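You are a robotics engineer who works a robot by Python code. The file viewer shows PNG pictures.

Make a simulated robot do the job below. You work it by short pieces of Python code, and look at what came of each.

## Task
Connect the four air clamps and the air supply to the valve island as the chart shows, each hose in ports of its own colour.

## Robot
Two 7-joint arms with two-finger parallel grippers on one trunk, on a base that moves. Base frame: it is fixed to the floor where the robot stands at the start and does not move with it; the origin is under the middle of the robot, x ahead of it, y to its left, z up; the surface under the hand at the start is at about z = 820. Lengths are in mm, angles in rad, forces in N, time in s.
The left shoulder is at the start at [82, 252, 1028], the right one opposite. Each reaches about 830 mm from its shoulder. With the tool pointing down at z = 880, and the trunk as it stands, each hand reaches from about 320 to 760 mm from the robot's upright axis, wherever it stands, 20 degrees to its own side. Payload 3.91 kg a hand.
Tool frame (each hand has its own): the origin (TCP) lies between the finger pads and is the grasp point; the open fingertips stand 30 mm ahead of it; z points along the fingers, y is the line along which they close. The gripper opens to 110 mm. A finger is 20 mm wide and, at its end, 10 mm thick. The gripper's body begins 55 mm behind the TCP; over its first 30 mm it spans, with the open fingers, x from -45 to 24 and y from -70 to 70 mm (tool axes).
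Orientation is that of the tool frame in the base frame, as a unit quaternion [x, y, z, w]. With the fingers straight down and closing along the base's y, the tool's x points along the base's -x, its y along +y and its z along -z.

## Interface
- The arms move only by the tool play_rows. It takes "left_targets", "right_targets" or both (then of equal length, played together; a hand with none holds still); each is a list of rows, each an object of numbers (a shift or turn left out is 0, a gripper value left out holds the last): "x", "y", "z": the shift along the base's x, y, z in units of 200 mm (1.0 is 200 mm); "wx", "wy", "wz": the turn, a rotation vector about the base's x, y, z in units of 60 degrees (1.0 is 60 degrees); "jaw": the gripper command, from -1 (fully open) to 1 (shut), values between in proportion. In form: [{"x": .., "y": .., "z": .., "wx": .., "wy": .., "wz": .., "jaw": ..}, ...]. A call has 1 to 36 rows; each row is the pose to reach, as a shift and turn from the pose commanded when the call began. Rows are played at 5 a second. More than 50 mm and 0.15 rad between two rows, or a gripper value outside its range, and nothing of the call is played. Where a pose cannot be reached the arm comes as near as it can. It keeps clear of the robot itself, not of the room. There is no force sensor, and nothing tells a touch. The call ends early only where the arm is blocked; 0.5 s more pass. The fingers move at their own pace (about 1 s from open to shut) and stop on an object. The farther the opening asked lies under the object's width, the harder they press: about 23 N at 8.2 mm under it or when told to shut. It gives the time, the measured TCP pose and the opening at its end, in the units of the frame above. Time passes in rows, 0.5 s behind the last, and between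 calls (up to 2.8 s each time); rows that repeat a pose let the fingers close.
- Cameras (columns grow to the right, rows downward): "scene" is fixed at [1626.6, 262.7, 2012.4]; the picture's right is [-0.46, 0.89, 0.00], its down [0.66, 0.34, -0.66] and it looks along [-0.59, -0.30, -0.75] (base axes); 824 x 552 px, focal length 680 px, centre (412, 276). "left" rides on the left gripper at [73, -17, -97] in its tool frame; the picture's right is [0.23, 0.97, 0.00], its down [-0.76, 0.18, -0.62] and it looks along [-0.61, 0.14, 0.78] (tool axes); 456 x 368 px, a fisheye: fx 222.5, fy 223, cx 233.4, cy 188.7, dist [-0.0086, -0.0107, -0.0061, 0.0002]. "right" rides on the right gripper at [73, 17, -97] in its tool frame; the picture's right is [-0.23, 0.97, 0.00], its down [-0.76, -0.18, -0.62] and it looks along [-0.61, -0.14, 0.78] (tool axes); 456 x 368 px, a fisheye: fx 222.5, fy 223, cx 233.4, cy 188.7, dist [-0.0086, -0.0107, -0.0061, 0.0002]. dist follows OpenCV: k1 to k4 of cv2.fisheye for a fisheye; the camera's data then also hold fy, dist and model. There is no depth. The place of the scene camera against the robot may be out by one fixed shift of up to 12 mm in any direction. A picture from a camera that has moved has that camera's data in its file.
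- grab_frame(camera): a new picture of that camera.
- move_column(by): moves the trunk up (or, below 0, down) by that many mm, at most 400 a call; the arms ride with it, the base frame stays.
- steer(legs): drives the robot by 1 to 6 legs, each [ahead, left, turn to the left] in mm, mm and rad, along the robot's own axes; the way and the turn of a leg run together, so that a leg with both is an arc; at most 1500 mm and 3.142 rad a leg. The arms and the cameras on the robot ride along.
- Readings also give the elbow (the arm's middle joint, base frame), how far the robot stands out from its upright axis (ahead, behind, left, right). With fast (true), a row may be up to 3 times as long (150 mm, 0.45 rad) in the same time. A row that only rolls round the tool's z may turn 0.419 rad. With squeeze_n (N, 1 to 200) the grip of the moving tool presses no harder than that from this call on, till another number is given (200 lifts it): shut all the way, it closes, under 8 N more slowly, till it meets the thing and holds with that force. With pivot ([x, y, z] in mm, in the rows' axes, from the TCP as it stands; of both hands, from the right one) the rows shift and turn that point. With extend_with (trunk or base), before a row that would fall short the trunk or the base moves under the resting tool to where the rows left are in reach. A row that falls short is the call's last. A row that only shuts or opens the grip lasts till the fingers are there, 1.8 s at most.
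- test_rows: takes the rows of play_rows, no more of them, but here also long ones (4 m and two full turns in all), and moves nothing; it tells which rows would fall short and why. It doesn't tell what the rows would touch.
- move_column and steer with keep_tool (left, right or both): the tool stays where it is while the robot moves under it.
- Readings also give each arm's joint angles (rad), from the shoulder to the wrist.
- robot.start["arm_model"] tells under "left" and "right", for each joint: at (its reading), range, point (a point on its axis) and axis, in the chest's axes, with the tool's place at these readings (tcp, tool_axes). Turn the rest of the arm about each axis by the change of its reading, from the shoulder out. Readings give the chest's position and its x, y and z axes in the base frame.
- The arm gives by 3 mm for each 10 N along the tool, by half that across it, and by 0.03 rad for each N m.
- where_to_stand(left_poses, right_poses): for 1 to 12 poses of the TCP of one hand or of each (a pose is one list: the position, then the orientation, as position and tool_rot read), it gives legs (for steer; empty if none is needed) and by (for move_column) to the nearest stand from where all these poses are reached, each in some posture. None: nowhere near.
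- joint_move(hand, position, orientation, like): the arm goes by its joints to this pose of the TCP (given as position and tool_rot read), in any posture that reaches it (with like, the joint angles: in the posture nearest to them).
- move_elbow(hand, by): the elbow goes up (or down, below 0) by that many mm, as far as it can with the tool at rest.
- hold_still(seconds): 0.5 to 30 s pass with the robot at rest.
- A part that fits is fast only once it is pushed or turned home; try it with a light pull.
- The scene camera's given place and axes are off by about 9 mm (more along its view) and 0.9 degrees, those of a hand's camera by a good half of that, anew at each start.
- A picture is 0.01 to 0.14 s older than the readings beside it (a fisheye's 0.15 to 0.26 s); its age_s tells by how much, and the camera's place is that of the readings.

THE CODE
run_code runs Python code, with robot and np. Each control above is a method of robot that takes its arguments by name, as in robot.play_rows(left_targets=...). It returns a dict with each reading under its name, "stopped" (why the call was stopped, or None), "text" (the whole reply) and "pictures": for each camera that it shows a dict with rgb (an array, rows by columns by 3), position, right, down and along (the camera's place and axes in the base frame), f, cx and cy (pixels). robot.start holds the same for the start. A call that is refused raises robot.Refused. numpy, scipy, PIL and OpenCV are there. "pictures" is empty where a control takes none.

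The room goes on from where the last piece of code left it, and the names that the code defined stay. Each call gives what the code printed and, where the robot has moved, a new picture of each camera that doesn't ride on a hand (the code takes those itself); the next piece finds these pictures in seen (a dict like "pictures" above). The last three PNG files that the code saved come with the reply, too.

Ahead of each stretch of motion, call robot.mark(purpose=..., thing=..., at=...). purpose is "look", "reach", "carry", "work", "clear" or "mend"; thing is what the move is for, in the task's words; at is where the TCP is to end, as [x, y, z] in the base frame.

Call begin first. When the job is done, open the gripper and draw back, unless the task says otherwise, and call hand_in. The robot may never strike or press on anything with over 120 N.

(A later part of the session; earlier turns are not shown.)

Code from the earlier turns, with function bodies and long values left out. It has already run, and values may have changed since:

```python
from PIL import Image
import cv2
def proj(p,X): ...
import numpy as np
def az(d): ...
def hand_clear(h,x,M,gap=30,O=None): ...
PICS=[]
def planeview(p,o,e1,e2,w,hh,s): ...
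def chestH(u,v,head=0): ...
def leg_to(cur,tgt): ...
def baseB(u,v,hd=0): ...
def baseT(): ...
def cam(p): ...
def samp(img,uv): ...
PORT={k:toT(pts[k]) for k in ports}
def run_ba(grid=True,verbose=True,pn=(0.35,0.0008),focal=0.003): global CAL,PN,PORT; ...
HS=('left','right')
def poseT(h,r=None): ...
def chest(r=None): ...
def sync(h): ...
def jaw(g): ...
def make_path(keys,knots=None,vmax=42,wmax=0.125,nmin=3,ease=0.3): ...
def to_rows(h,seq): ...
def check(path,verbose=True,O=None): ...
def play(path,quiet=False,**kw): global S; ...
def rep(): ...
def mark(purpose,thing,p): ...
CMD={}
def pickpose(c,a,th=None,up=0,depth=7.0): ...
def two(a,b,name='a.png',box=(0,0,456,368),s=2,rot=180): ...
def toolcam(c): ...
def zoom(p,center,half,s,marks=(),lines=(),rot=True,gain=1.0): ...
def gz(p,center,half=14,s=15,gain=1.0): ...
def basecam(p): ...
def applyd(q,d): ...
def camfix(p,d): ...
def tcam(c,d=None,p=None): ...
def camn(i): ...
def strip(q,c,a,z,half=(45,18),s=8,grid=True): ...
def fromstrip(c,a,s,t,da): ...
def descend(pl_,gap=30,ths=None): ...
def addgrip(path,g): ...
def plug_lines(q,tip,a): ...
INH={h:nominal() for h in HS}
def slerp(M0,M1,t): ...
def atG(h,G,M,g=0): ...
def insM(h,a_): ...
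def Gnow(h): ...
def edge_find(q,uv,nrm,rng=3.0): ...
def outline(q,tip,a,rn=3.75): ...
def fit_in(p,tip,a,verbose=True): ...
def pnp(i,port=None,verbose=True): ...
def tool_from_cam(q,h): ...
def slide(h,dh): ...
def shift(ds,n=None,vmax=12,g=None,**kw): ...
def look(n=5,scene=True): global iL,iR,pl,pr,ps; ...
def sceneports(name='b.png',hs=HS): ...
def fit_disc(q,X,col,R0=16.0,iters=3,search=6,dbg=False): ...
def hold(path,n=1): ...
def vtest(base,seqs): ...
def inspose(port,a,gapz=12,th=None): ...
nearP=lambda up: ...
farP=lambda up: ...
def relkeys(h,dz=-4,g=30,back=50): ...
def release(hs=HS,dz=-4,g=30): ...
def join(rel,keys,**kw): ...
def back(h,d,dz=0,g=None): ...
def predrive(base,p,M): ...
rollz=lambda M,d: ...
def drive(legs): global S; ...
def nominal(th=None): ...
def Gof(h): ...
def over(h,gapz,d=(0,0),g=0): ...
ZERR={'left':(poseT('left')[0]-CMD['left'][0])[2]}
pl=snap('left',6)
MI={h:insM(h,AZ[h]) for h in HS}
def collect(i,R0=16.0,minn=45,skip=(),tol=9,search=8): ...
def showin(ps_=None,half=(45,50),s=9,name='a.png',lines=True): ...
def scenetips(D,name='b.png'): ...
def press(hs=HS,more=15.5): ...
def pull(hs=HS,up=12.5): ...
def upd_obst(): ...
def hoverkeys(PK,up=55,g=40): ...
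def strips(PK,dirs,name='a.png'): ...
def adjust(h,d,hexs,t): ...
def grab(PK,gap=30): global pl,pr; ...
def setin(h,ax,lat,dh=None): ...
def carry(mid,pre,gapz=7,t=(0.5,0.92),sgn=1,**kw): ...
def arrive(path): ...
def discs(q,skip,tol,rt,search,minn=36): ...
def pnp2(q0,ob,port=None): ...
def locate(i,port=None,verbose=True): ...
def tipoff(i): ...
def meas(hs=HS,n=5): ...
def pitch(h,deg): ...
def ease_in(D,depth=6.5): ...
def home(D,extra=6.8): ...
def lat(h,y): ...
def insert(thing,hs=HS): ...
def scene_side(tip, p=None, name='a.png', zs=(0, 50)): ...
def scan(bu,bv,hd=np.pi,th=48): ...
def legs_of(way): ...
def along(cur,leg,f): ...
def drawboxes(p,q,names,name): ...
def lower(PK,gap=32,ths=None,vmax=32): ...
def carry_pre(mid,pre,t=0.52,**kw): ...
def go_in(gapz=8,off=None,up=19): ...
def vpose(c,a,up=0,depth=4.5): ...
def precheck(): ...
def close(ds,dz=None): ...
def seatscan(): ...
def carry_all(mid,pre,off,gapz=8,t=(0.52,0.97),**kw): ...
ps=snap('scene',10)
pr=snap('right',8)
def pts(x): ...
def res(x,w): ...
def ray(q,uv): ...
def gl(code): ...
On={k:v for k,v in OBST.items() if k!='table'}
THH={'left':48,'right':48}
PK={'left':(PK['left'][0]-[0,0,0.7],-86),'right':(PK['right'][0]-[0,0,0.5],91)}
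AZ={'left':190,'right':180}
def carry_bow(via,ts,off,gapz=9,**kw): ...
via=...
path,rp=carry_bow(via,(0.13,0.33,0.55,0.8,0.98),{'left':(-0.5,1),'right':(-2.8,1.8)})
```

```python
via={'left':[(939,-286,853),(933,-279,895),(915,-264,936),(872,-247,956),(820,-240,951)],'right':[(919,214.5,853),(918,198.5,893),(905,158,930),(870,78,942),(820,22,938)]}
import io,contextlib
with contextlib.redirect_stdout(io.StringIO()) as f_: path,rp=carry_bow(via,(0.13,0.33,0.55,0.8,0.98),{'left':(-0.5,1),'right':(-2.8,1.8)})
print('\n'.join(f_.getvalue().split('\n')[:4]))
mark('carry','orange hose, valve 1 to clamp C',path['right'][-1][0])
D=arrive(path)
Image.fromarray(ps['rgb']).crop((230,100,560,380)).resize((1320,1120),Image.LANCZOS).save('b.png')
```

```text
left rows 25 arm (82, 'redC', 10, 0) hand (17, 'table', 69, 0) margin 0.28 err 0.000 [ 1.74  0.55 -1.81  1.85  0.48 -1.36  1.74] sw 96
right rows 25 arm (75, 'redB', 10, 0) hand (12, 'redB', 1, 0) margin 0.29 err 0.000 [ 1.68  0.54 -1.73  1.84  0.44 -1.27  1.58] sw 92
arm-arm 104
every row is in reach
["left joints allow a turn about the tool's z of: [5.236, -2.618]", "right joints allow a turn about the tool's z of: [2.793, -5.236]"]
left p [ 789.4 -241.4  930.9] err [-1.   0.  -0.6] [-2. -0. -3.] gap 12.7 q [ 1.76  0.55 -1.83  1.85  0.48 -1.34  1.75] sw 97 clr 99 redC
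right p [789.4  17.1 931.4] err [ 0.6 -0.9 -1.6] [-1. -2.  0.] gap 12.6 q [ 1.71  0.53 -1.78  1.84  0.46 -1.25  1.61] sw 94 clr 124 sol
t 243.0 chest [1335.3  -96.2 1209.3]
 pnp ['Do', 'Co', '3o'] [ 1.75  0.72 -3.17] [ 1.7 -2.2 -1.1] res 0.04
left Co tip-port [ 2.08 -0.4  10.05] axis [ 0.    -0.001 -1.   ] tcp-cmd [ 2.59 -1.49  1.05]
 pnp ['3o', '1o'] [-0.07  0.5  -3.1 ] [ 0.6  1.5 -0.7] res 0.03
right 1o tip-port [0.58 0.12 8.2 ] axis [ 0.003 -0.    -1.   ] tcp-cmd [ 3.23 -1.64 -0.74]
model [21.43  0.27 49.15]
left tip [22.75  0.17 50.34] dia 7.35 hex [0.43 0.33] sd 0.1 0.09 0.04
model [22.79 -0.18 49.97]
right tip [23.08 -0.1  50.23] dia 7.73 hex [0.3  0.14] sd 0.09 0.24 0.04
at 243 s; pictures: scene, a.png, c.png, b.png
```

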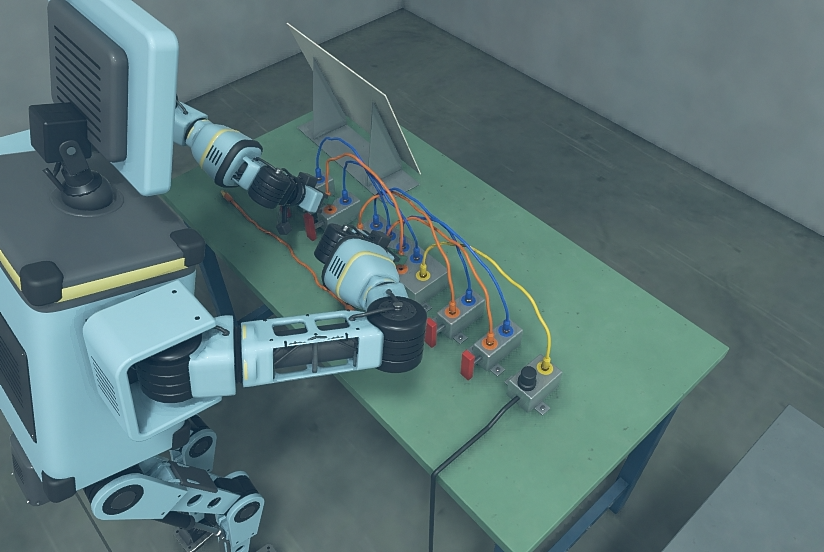

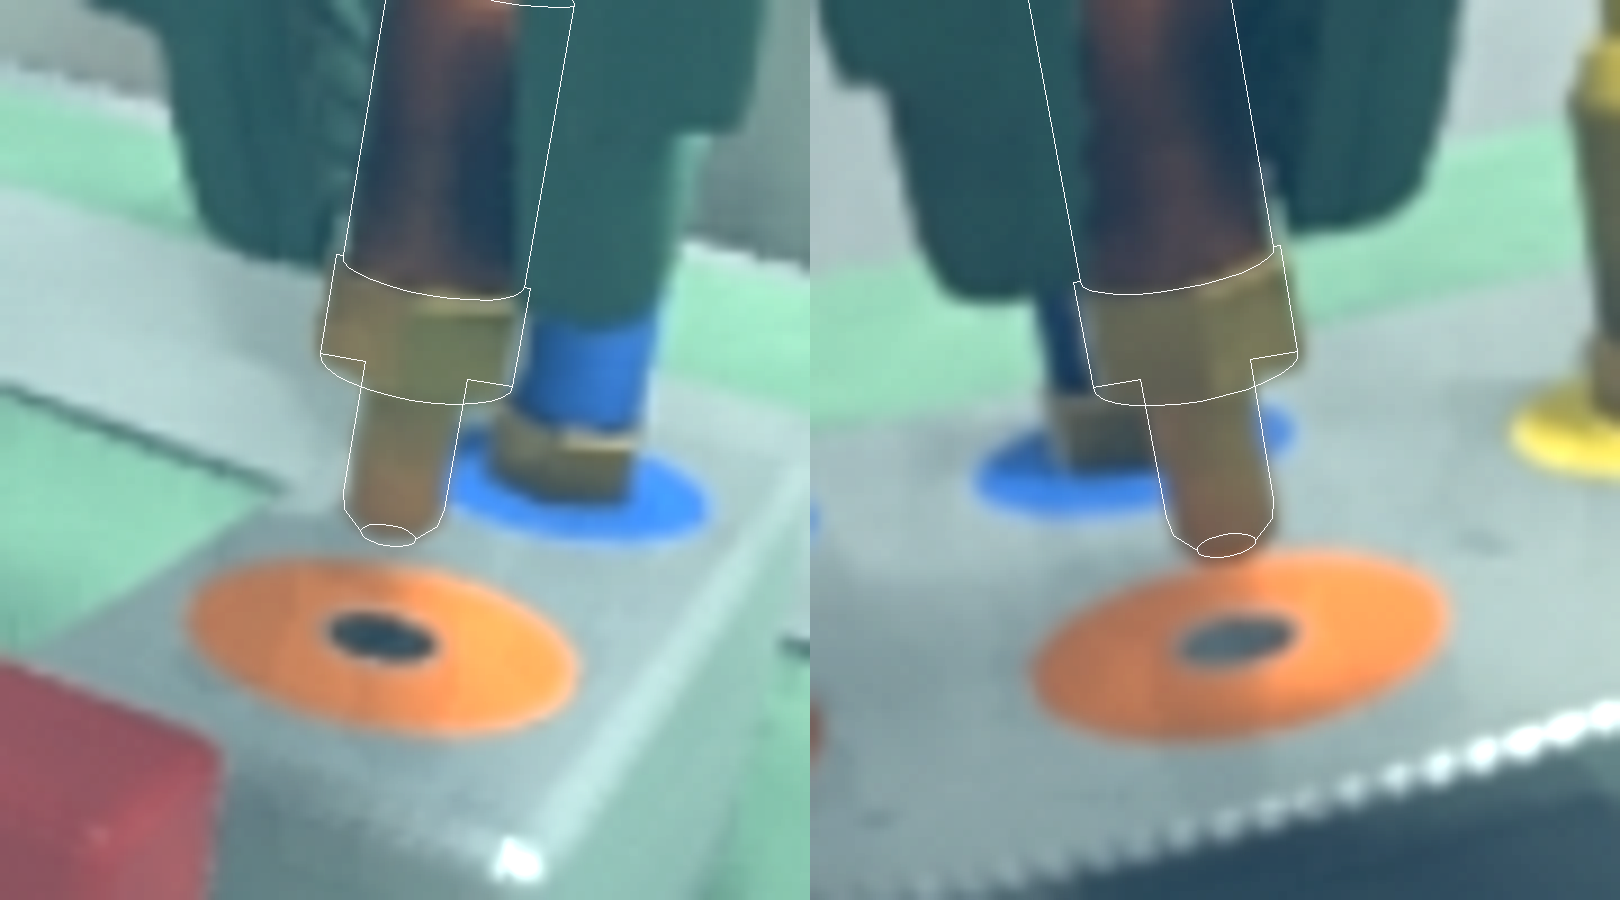

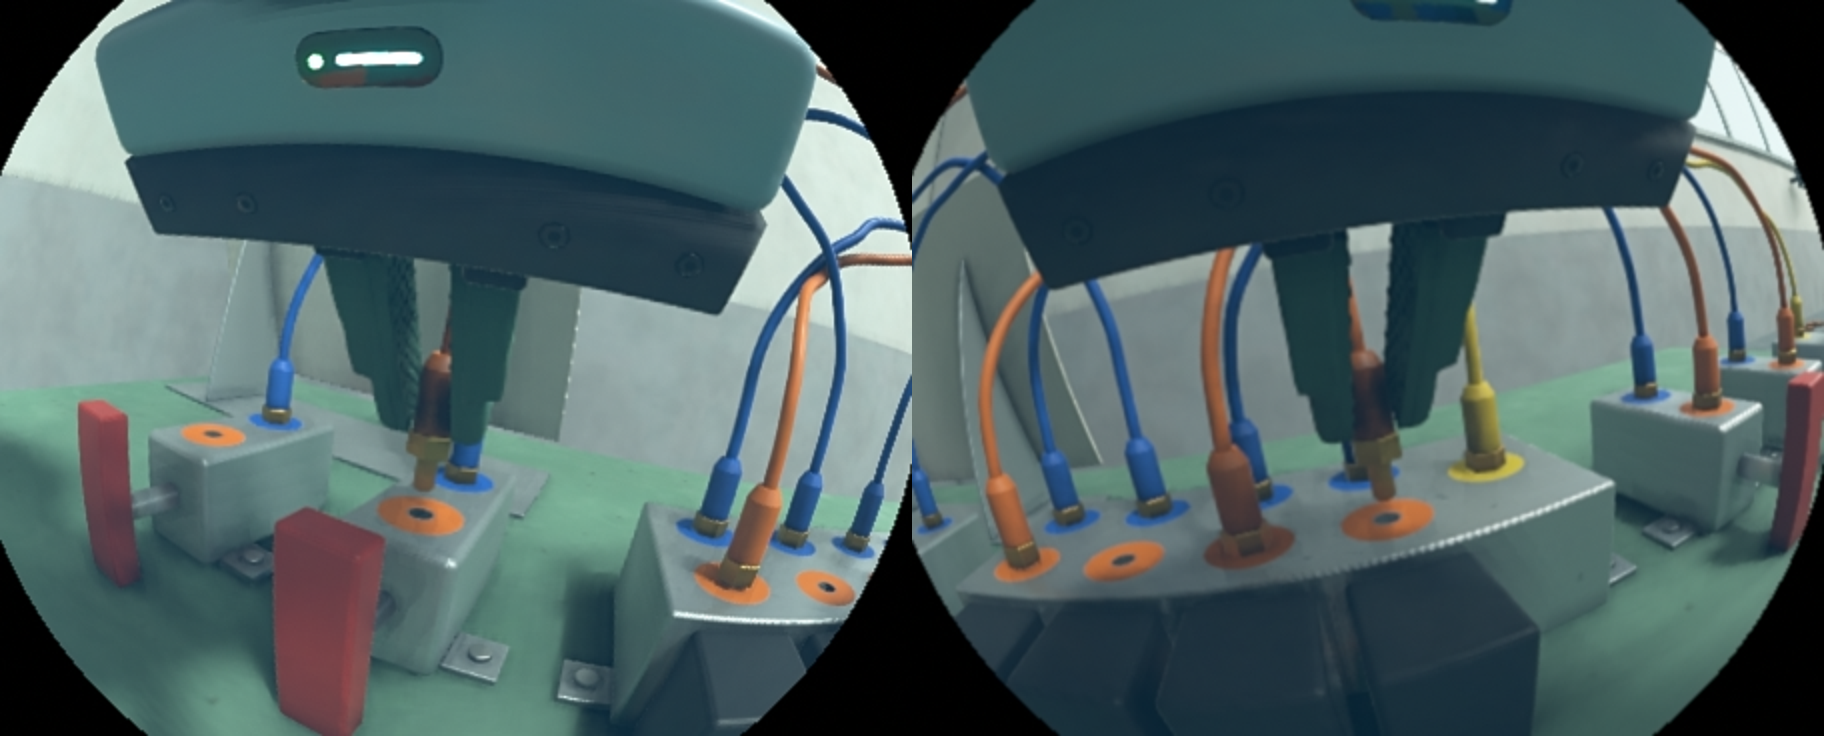

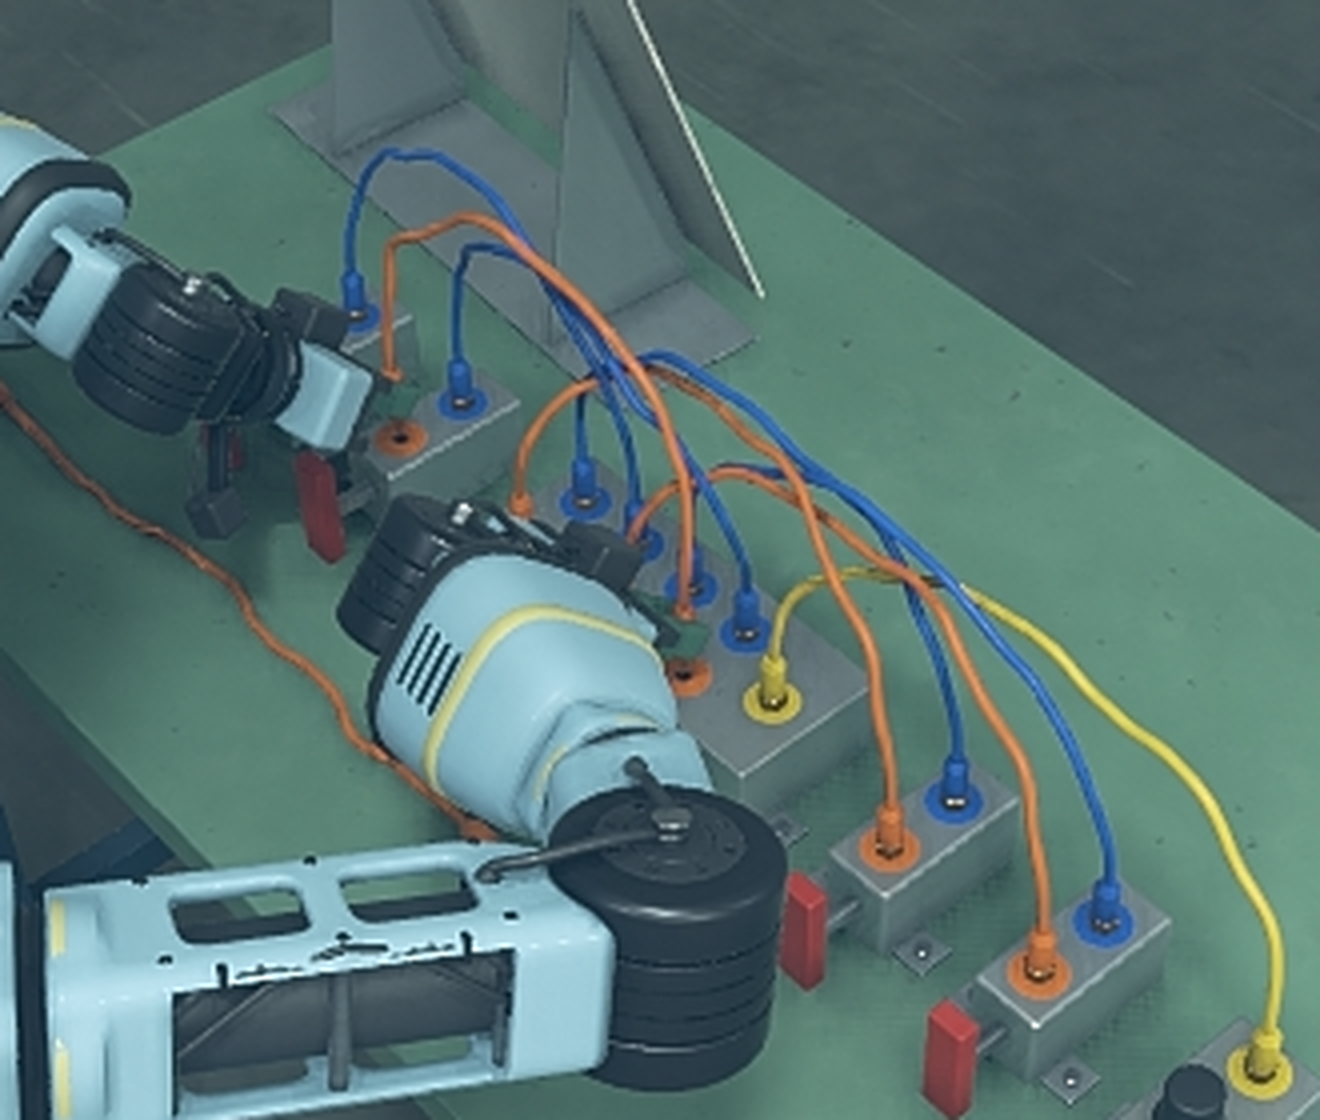

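```python
D=insert('orange hose, valve 1 to clamp C')
```

```text
pnp ['Do', 'Co', '3o'] [ 1.75  0.72 -3.17] [ 1.7 -2.2 -1.1] res 0.04
left Co tip-port [ 2.08 -0.4  10.05] axis [ 0.    -0.001 -1.   ] tcp-cmd [ 2.59 -1.49  1.05]
 pnp ['3o', '1o'] [-0.07  0.5  -3.1 ] [ 0.6  1.5 -0.7] res 0.03
right 1o tip-port [0.58 0.12 8.2 ] axis [ 0.003 -0.    -1.   ] tcp-cmd [ 3.23 -1.64 -0.74]
["left joints allow a turn about the tool's z of: [5.236, -2.618]", "right joints allow a turn about the tool's z of: [2.793, -5.236]"]
 pnp ['Do', 'Co', '3o'] [ 1.29 -1.01 -1.63] [ 2.9 -2.4  0.2] res 0.07
left Co tip-port [ 0.77 -0.2  -5.42] axis [ 0.003 -0.001 -1.   ] tcp-cmd [ 3.24 -1.68  2.18]
 pnp ['3o', '1o'] [ 0.65  0.08 -3.01] [ 0.9  2.4 -0.2] res 0.03
right 1o tip-port [-0.65  0.03 -4.71] axis [-0.     0.002 -1.   ] tcp-cmd [ 2.73 -1.73  0.99]
["left joints allow a turn about the tool's z of: [5.236, -2.618]", "right joints allow a turn about the tool's z of: [2.793, -5.236]"]
 pnp ['3o'] [0.16 1.72 1.3 ] [-2.1  1.8 -2. ] res 0.02
left Co tip-port [  1.29   0.23 -15.45] axis [-0.006 -0.001 -1.   ] tcp-cmd [ 4.13 -0.96  7.34]
 pnp ['3o', '1o'] [ 0.75 -1.54 -1.09] [2.3 1.3 0.9] res 0.02
right 1o tip-port [ -1.23  -0.2  -14.39] axis [-0.019  0.003 -1.   ] tcp-cmd [ 3.09 -2.16  6.97]
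left p [ 793.8 -241.1  904.6] err [ 5.4 -0.   5.1] [-2.  4.  5.] gap 12.8 q [ 1.71  0.53 -1.86  1.81  0.43 -1.32  1.79] sw 98 clr 75 redC
right p [789.8  17.7 910.6] err [ 1.5 -0.2  8.4] [ 5. 21. -7.] gap 12.7 q [ 1.68  0.52 -1.8   1.8   0.39 -1.23  1.65] sw 94 clr 103 sol
t 246.2 chest [1339.4  -95.1 1207.9]
["left joints allow a turn about the tool's z of: [5.236, -2.618]", "right joints allow a turn about the tool's z of: [2.793, -5.236]"]
 no discs
left Co tip-port [ -1.27  -0.04 -12.9 ] axis [ 0.009 -0.    -1.   ] tcp-cmd [ 0.84 -1.36  0.66]
 pnp ['3o', '1o'] [ 0.06 -1.7  -1.52] [2.7 0.3 1.5] res 0.02
right 1o tip-port [ -0.56  -0.24 -14.58] axis [ 0.015  0.002 -1.   ] tcp-cmd [ 2.05 -2.06 -5.34]
left p [ 788.2 -242.1  909.1] err [-0.2 -1.   0. ] [ 1. -9.  3.] gap 12.8 q [ 1.73  0.53 -1.85  1.81  0.46 -1.32  1.77] sw 97 clr 80 redC
right p [789.   16.6 911.1] err [ 0.7 -1.3 -4. ] [  5. -12.  -1.] gap 12.7 q [ 1.69  0.52 -1.79  1.81  0.43 -1.23  1.62] sw 94 clr 106 sol
t 247.1 chest [1335.9  -95.8 1208.7]
at 247 s; pictures: scene, c.png, b.png, a.png
```

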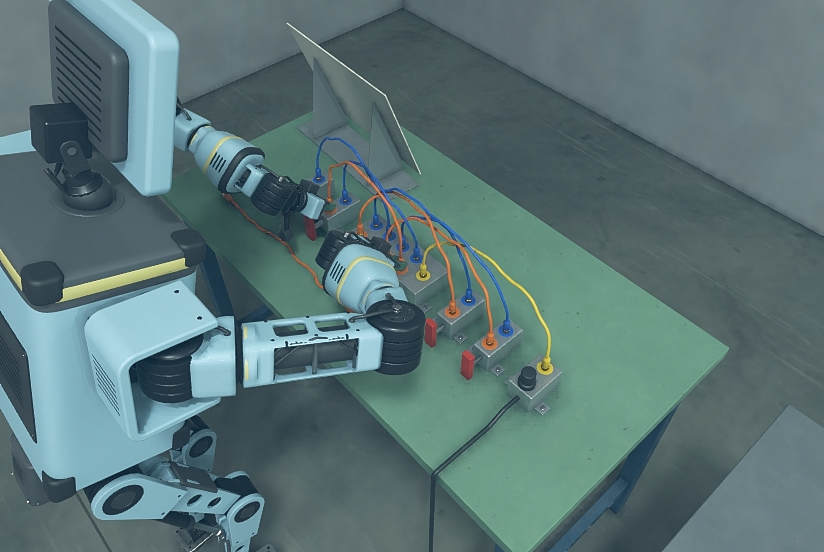

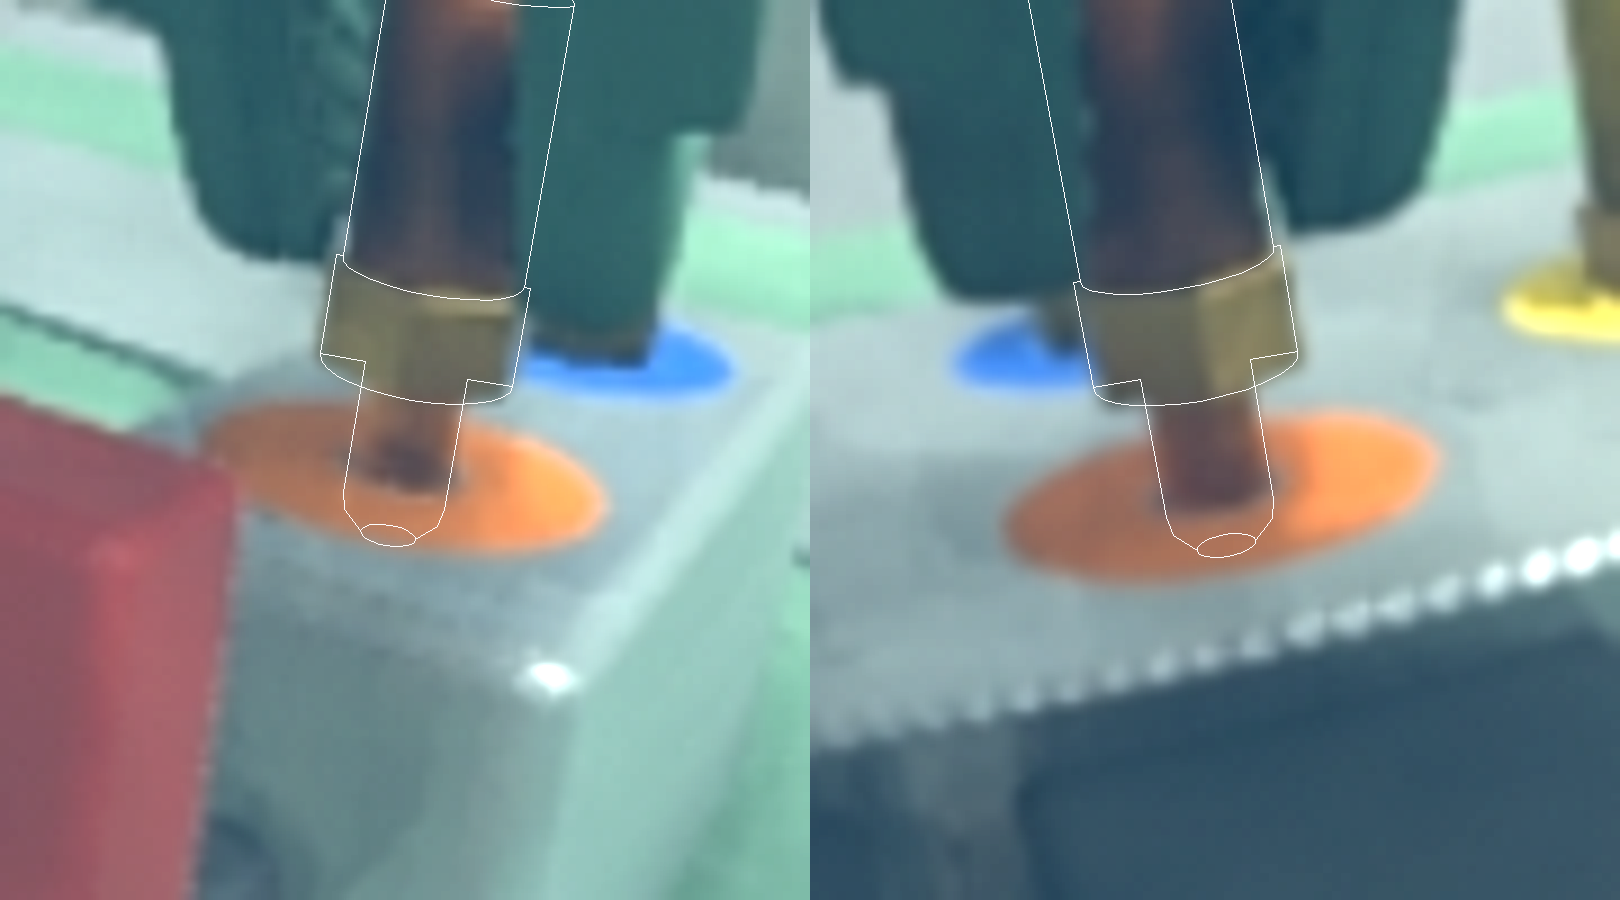

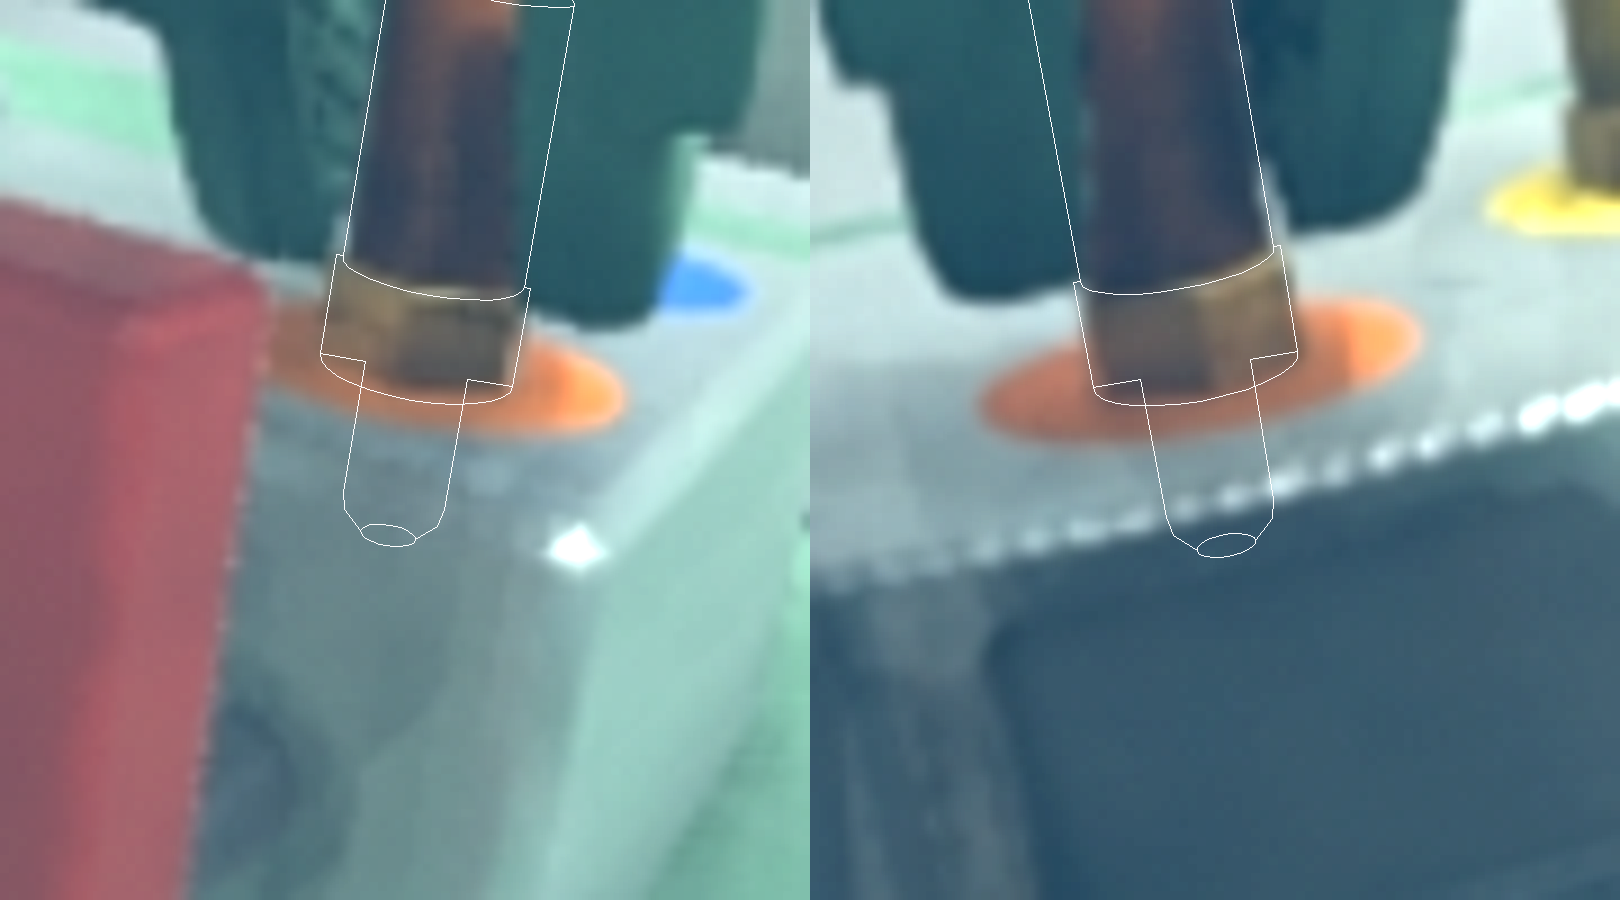

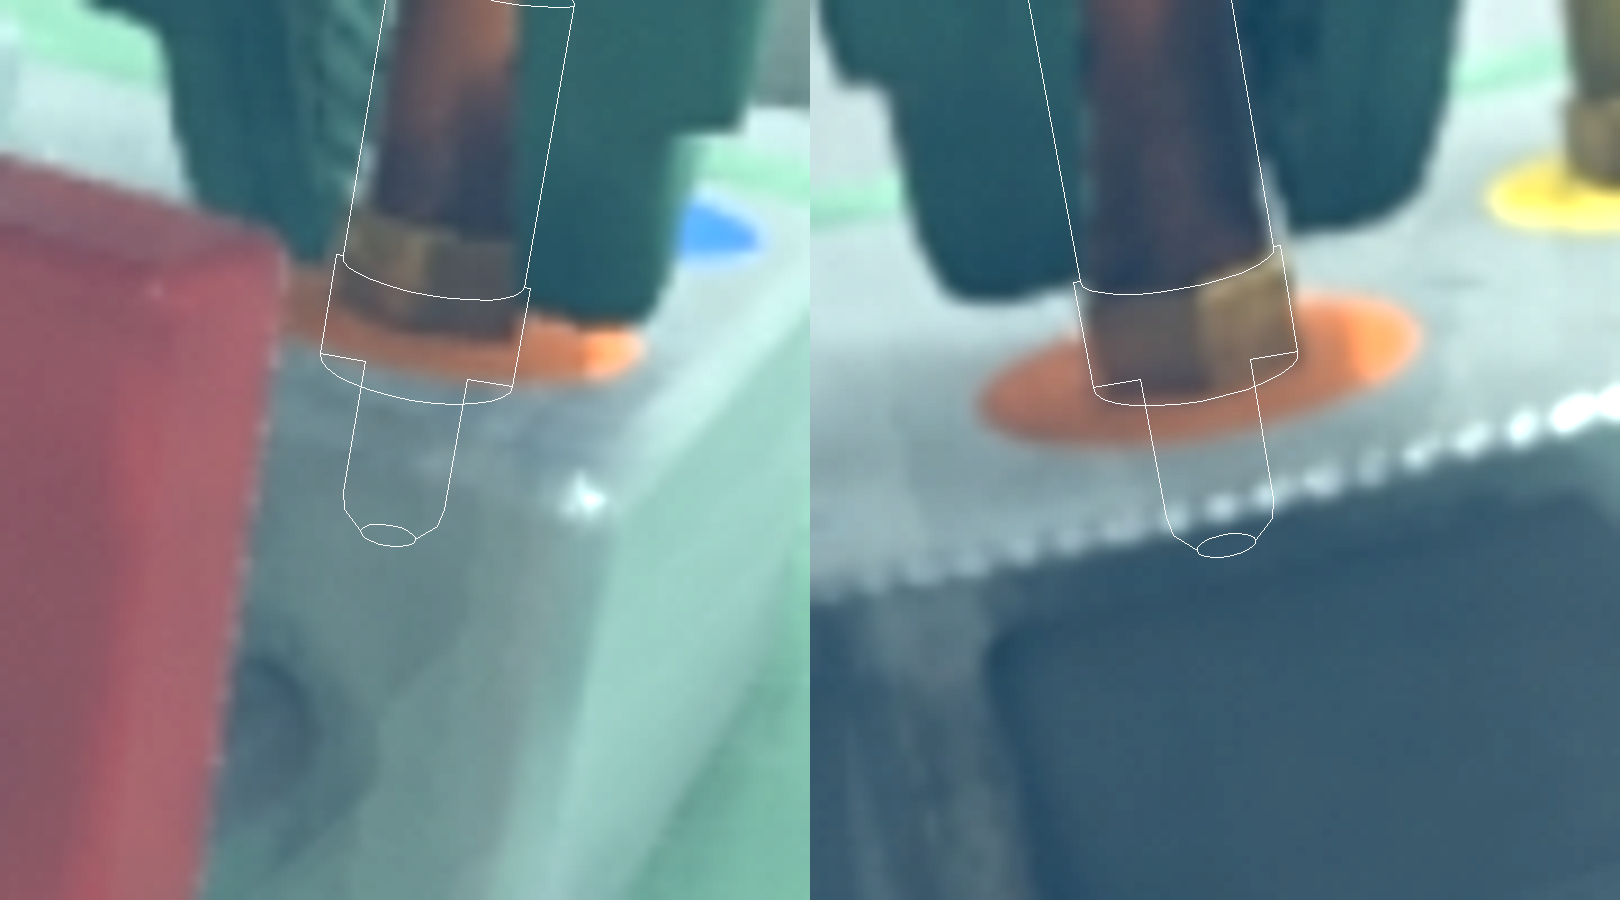

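```python
look(6); showin(); two(pl,pr,'b.png')
for p in (pl,pr): print(p['cam'],p.get('age_s'),{k:v for k,v in p['r'].items() if k in('time','t') or 'time' in k})
print(PICS[iL]['r'].keys())
print(robot.grab_frame(camera='left')['text'])
```

```text
left 0.236 {}
right 0.238 {}
dict_keys(['stopped', 'text', 'taken'])
taken
at 247 s; pictures: a.png, b.png
```

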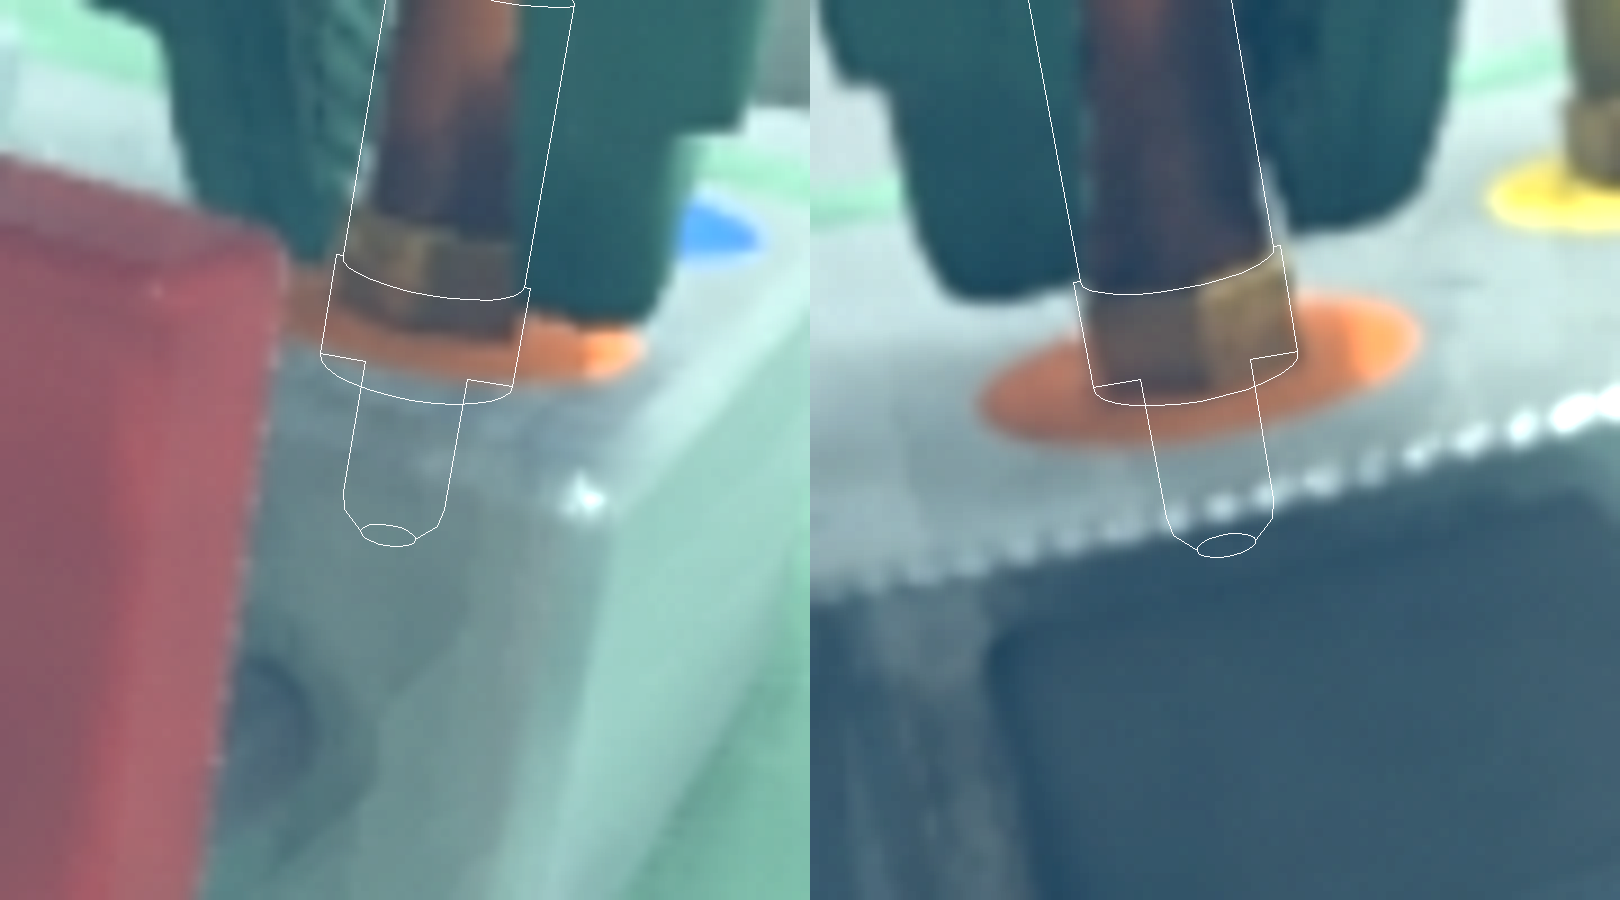

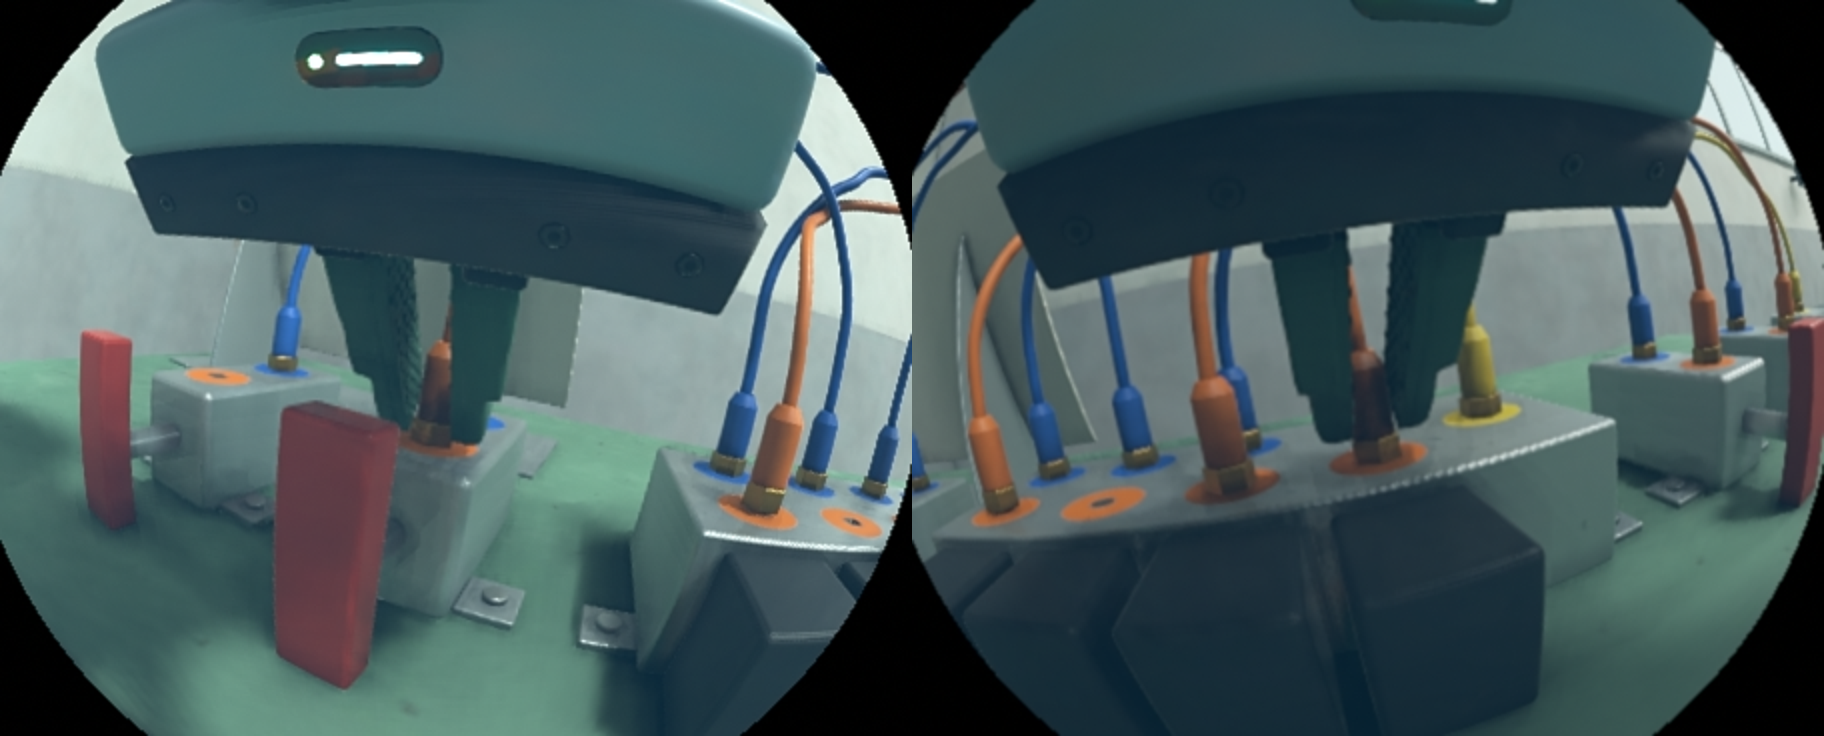

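```python
def overlay(p,q,box,s=6):
    im=np.array(Image.fromarray(p['rgb']).resize((456*s,368*s),Image.BICUBIC))
    th=np.linspace(0,2*np.pi,40)
    for k,c in PORT.items():
        pts_=c+np.stack([16*np.cos(th),16*np.sin(th),0*th],1); uv=(proj(q,pts_)+0.5)*s
        if np.all(np.isfinite(uv)) and np.abs(uv).max()<5000: cv2.polylines(im,[uv.astype(np.int32)],True,(255,255,255),1)
    im=im[::-1,::-1]; return im[box[1]*s:box[3]*s,box[0]*s:box[2]*s]
iS=[i for i,p in enumerate(PICS) if p['cam']=='left'][-4:]
print(iS,[cam(PICS[i])['position'].round(1) for i in iS])
Image.fromarray(np.vstack([overlay(PICS[i],cam(PICS[i]),(80,170,456,280),s=4) for i in (iS[0],iS[1],iS[3])])).save('a.png')
```

```text
[249, 252, 255, 258] [array([ 908.2, -199.9,  929.9]), array([ 911.8, -197.2,  916.1]), array([ 907.3, -198.9,  922.4]), array([ 907.3, -198.9,  922.4])]
at 247 s; pictures: a.png
```

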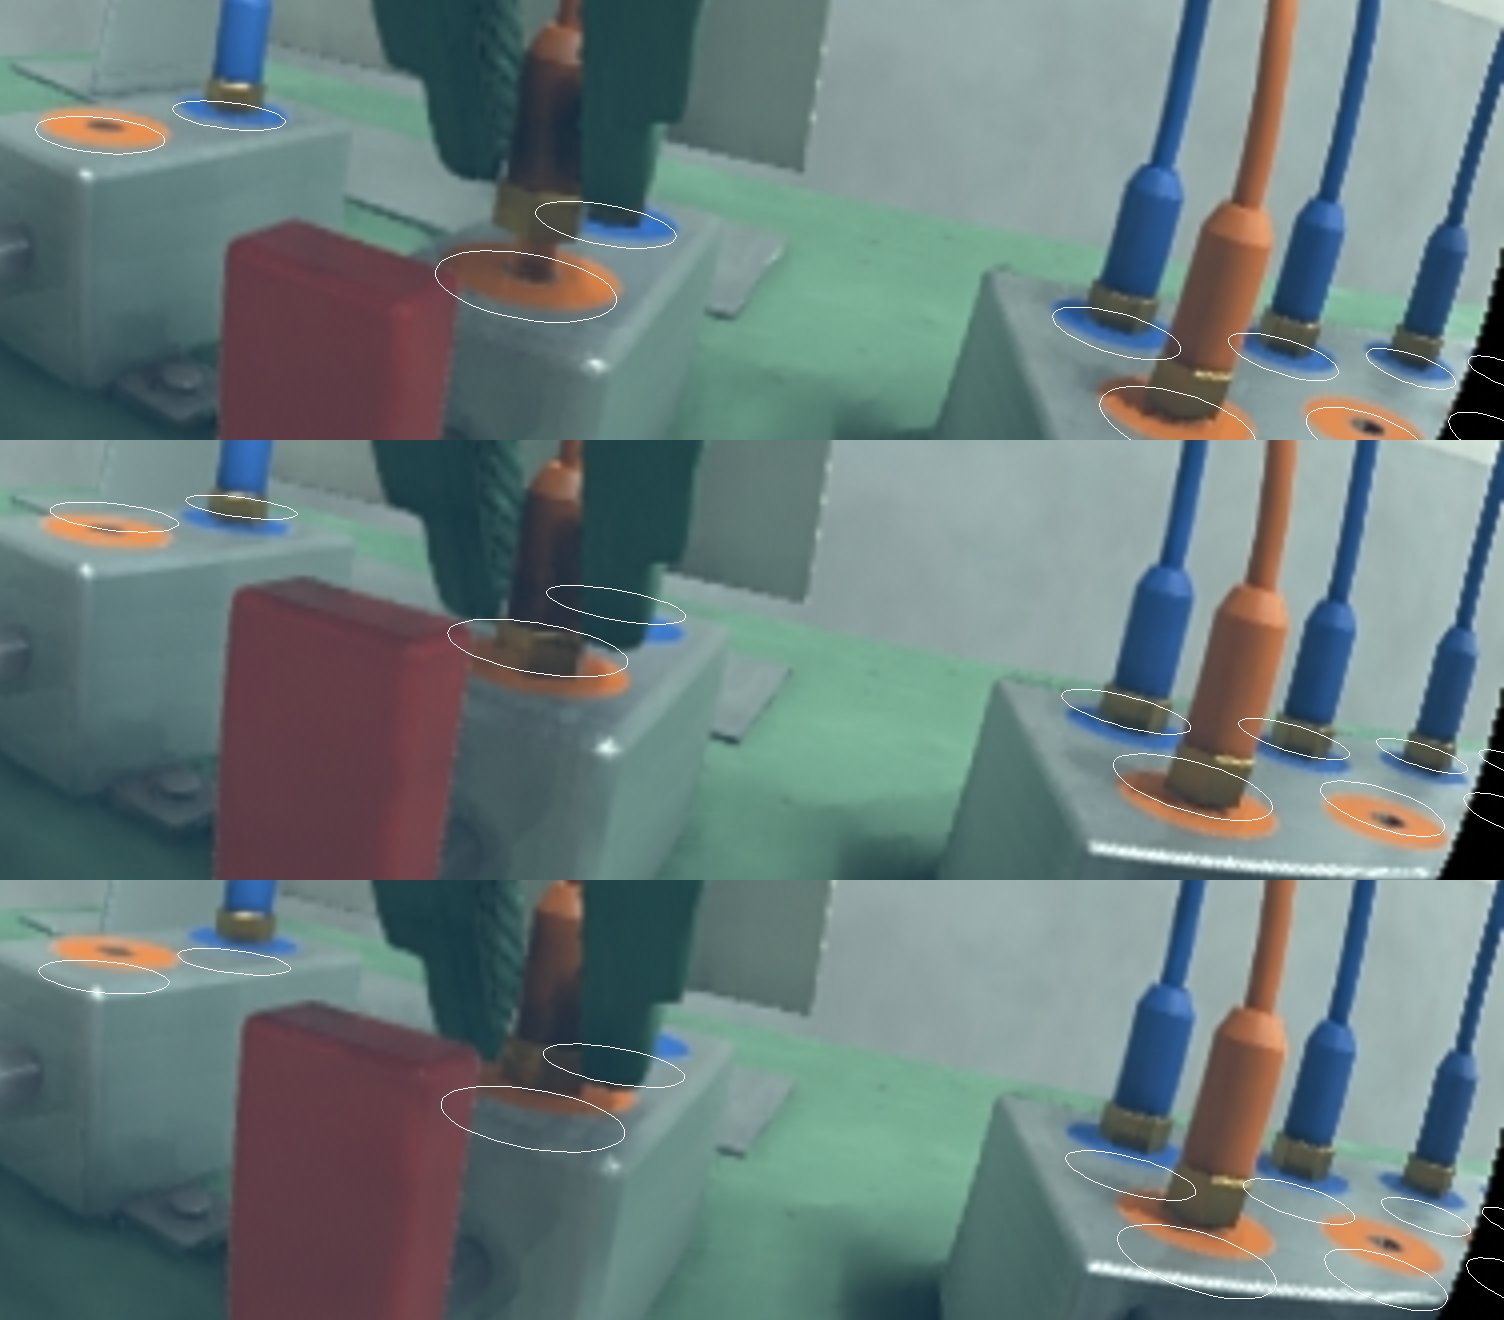

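```python
S=robot.hold_still(seconds=0.5); rep(); look(6); showin(); 
Image.fromarray(overlay(pl,cam(pl),(80,150,456,290),s=4)).save('b.png')
```

```text
left p [ 788.1 -242.   909.1] err [-0.2 -1.   0. ] [ 1. -9.  3.] gap 12.8 q [ 1.73  0.53 -1.85  1.81  0.46 -1.32  1.77] sw 97 clr 80 redC
right p [789.4  17.5 913.6] err [ 1.1 -0.4 -1.5] [  4. -13.  -3.] gap 12.7 q [ 1.69  0.52 -1.79  1.81  0.44 -1.23  1.62] sw 94 clr 108 sol
t 247.6 chest [1336.4  -95.7 1209. ]
at 248 s; pictures: scene, a.png, b.png
```

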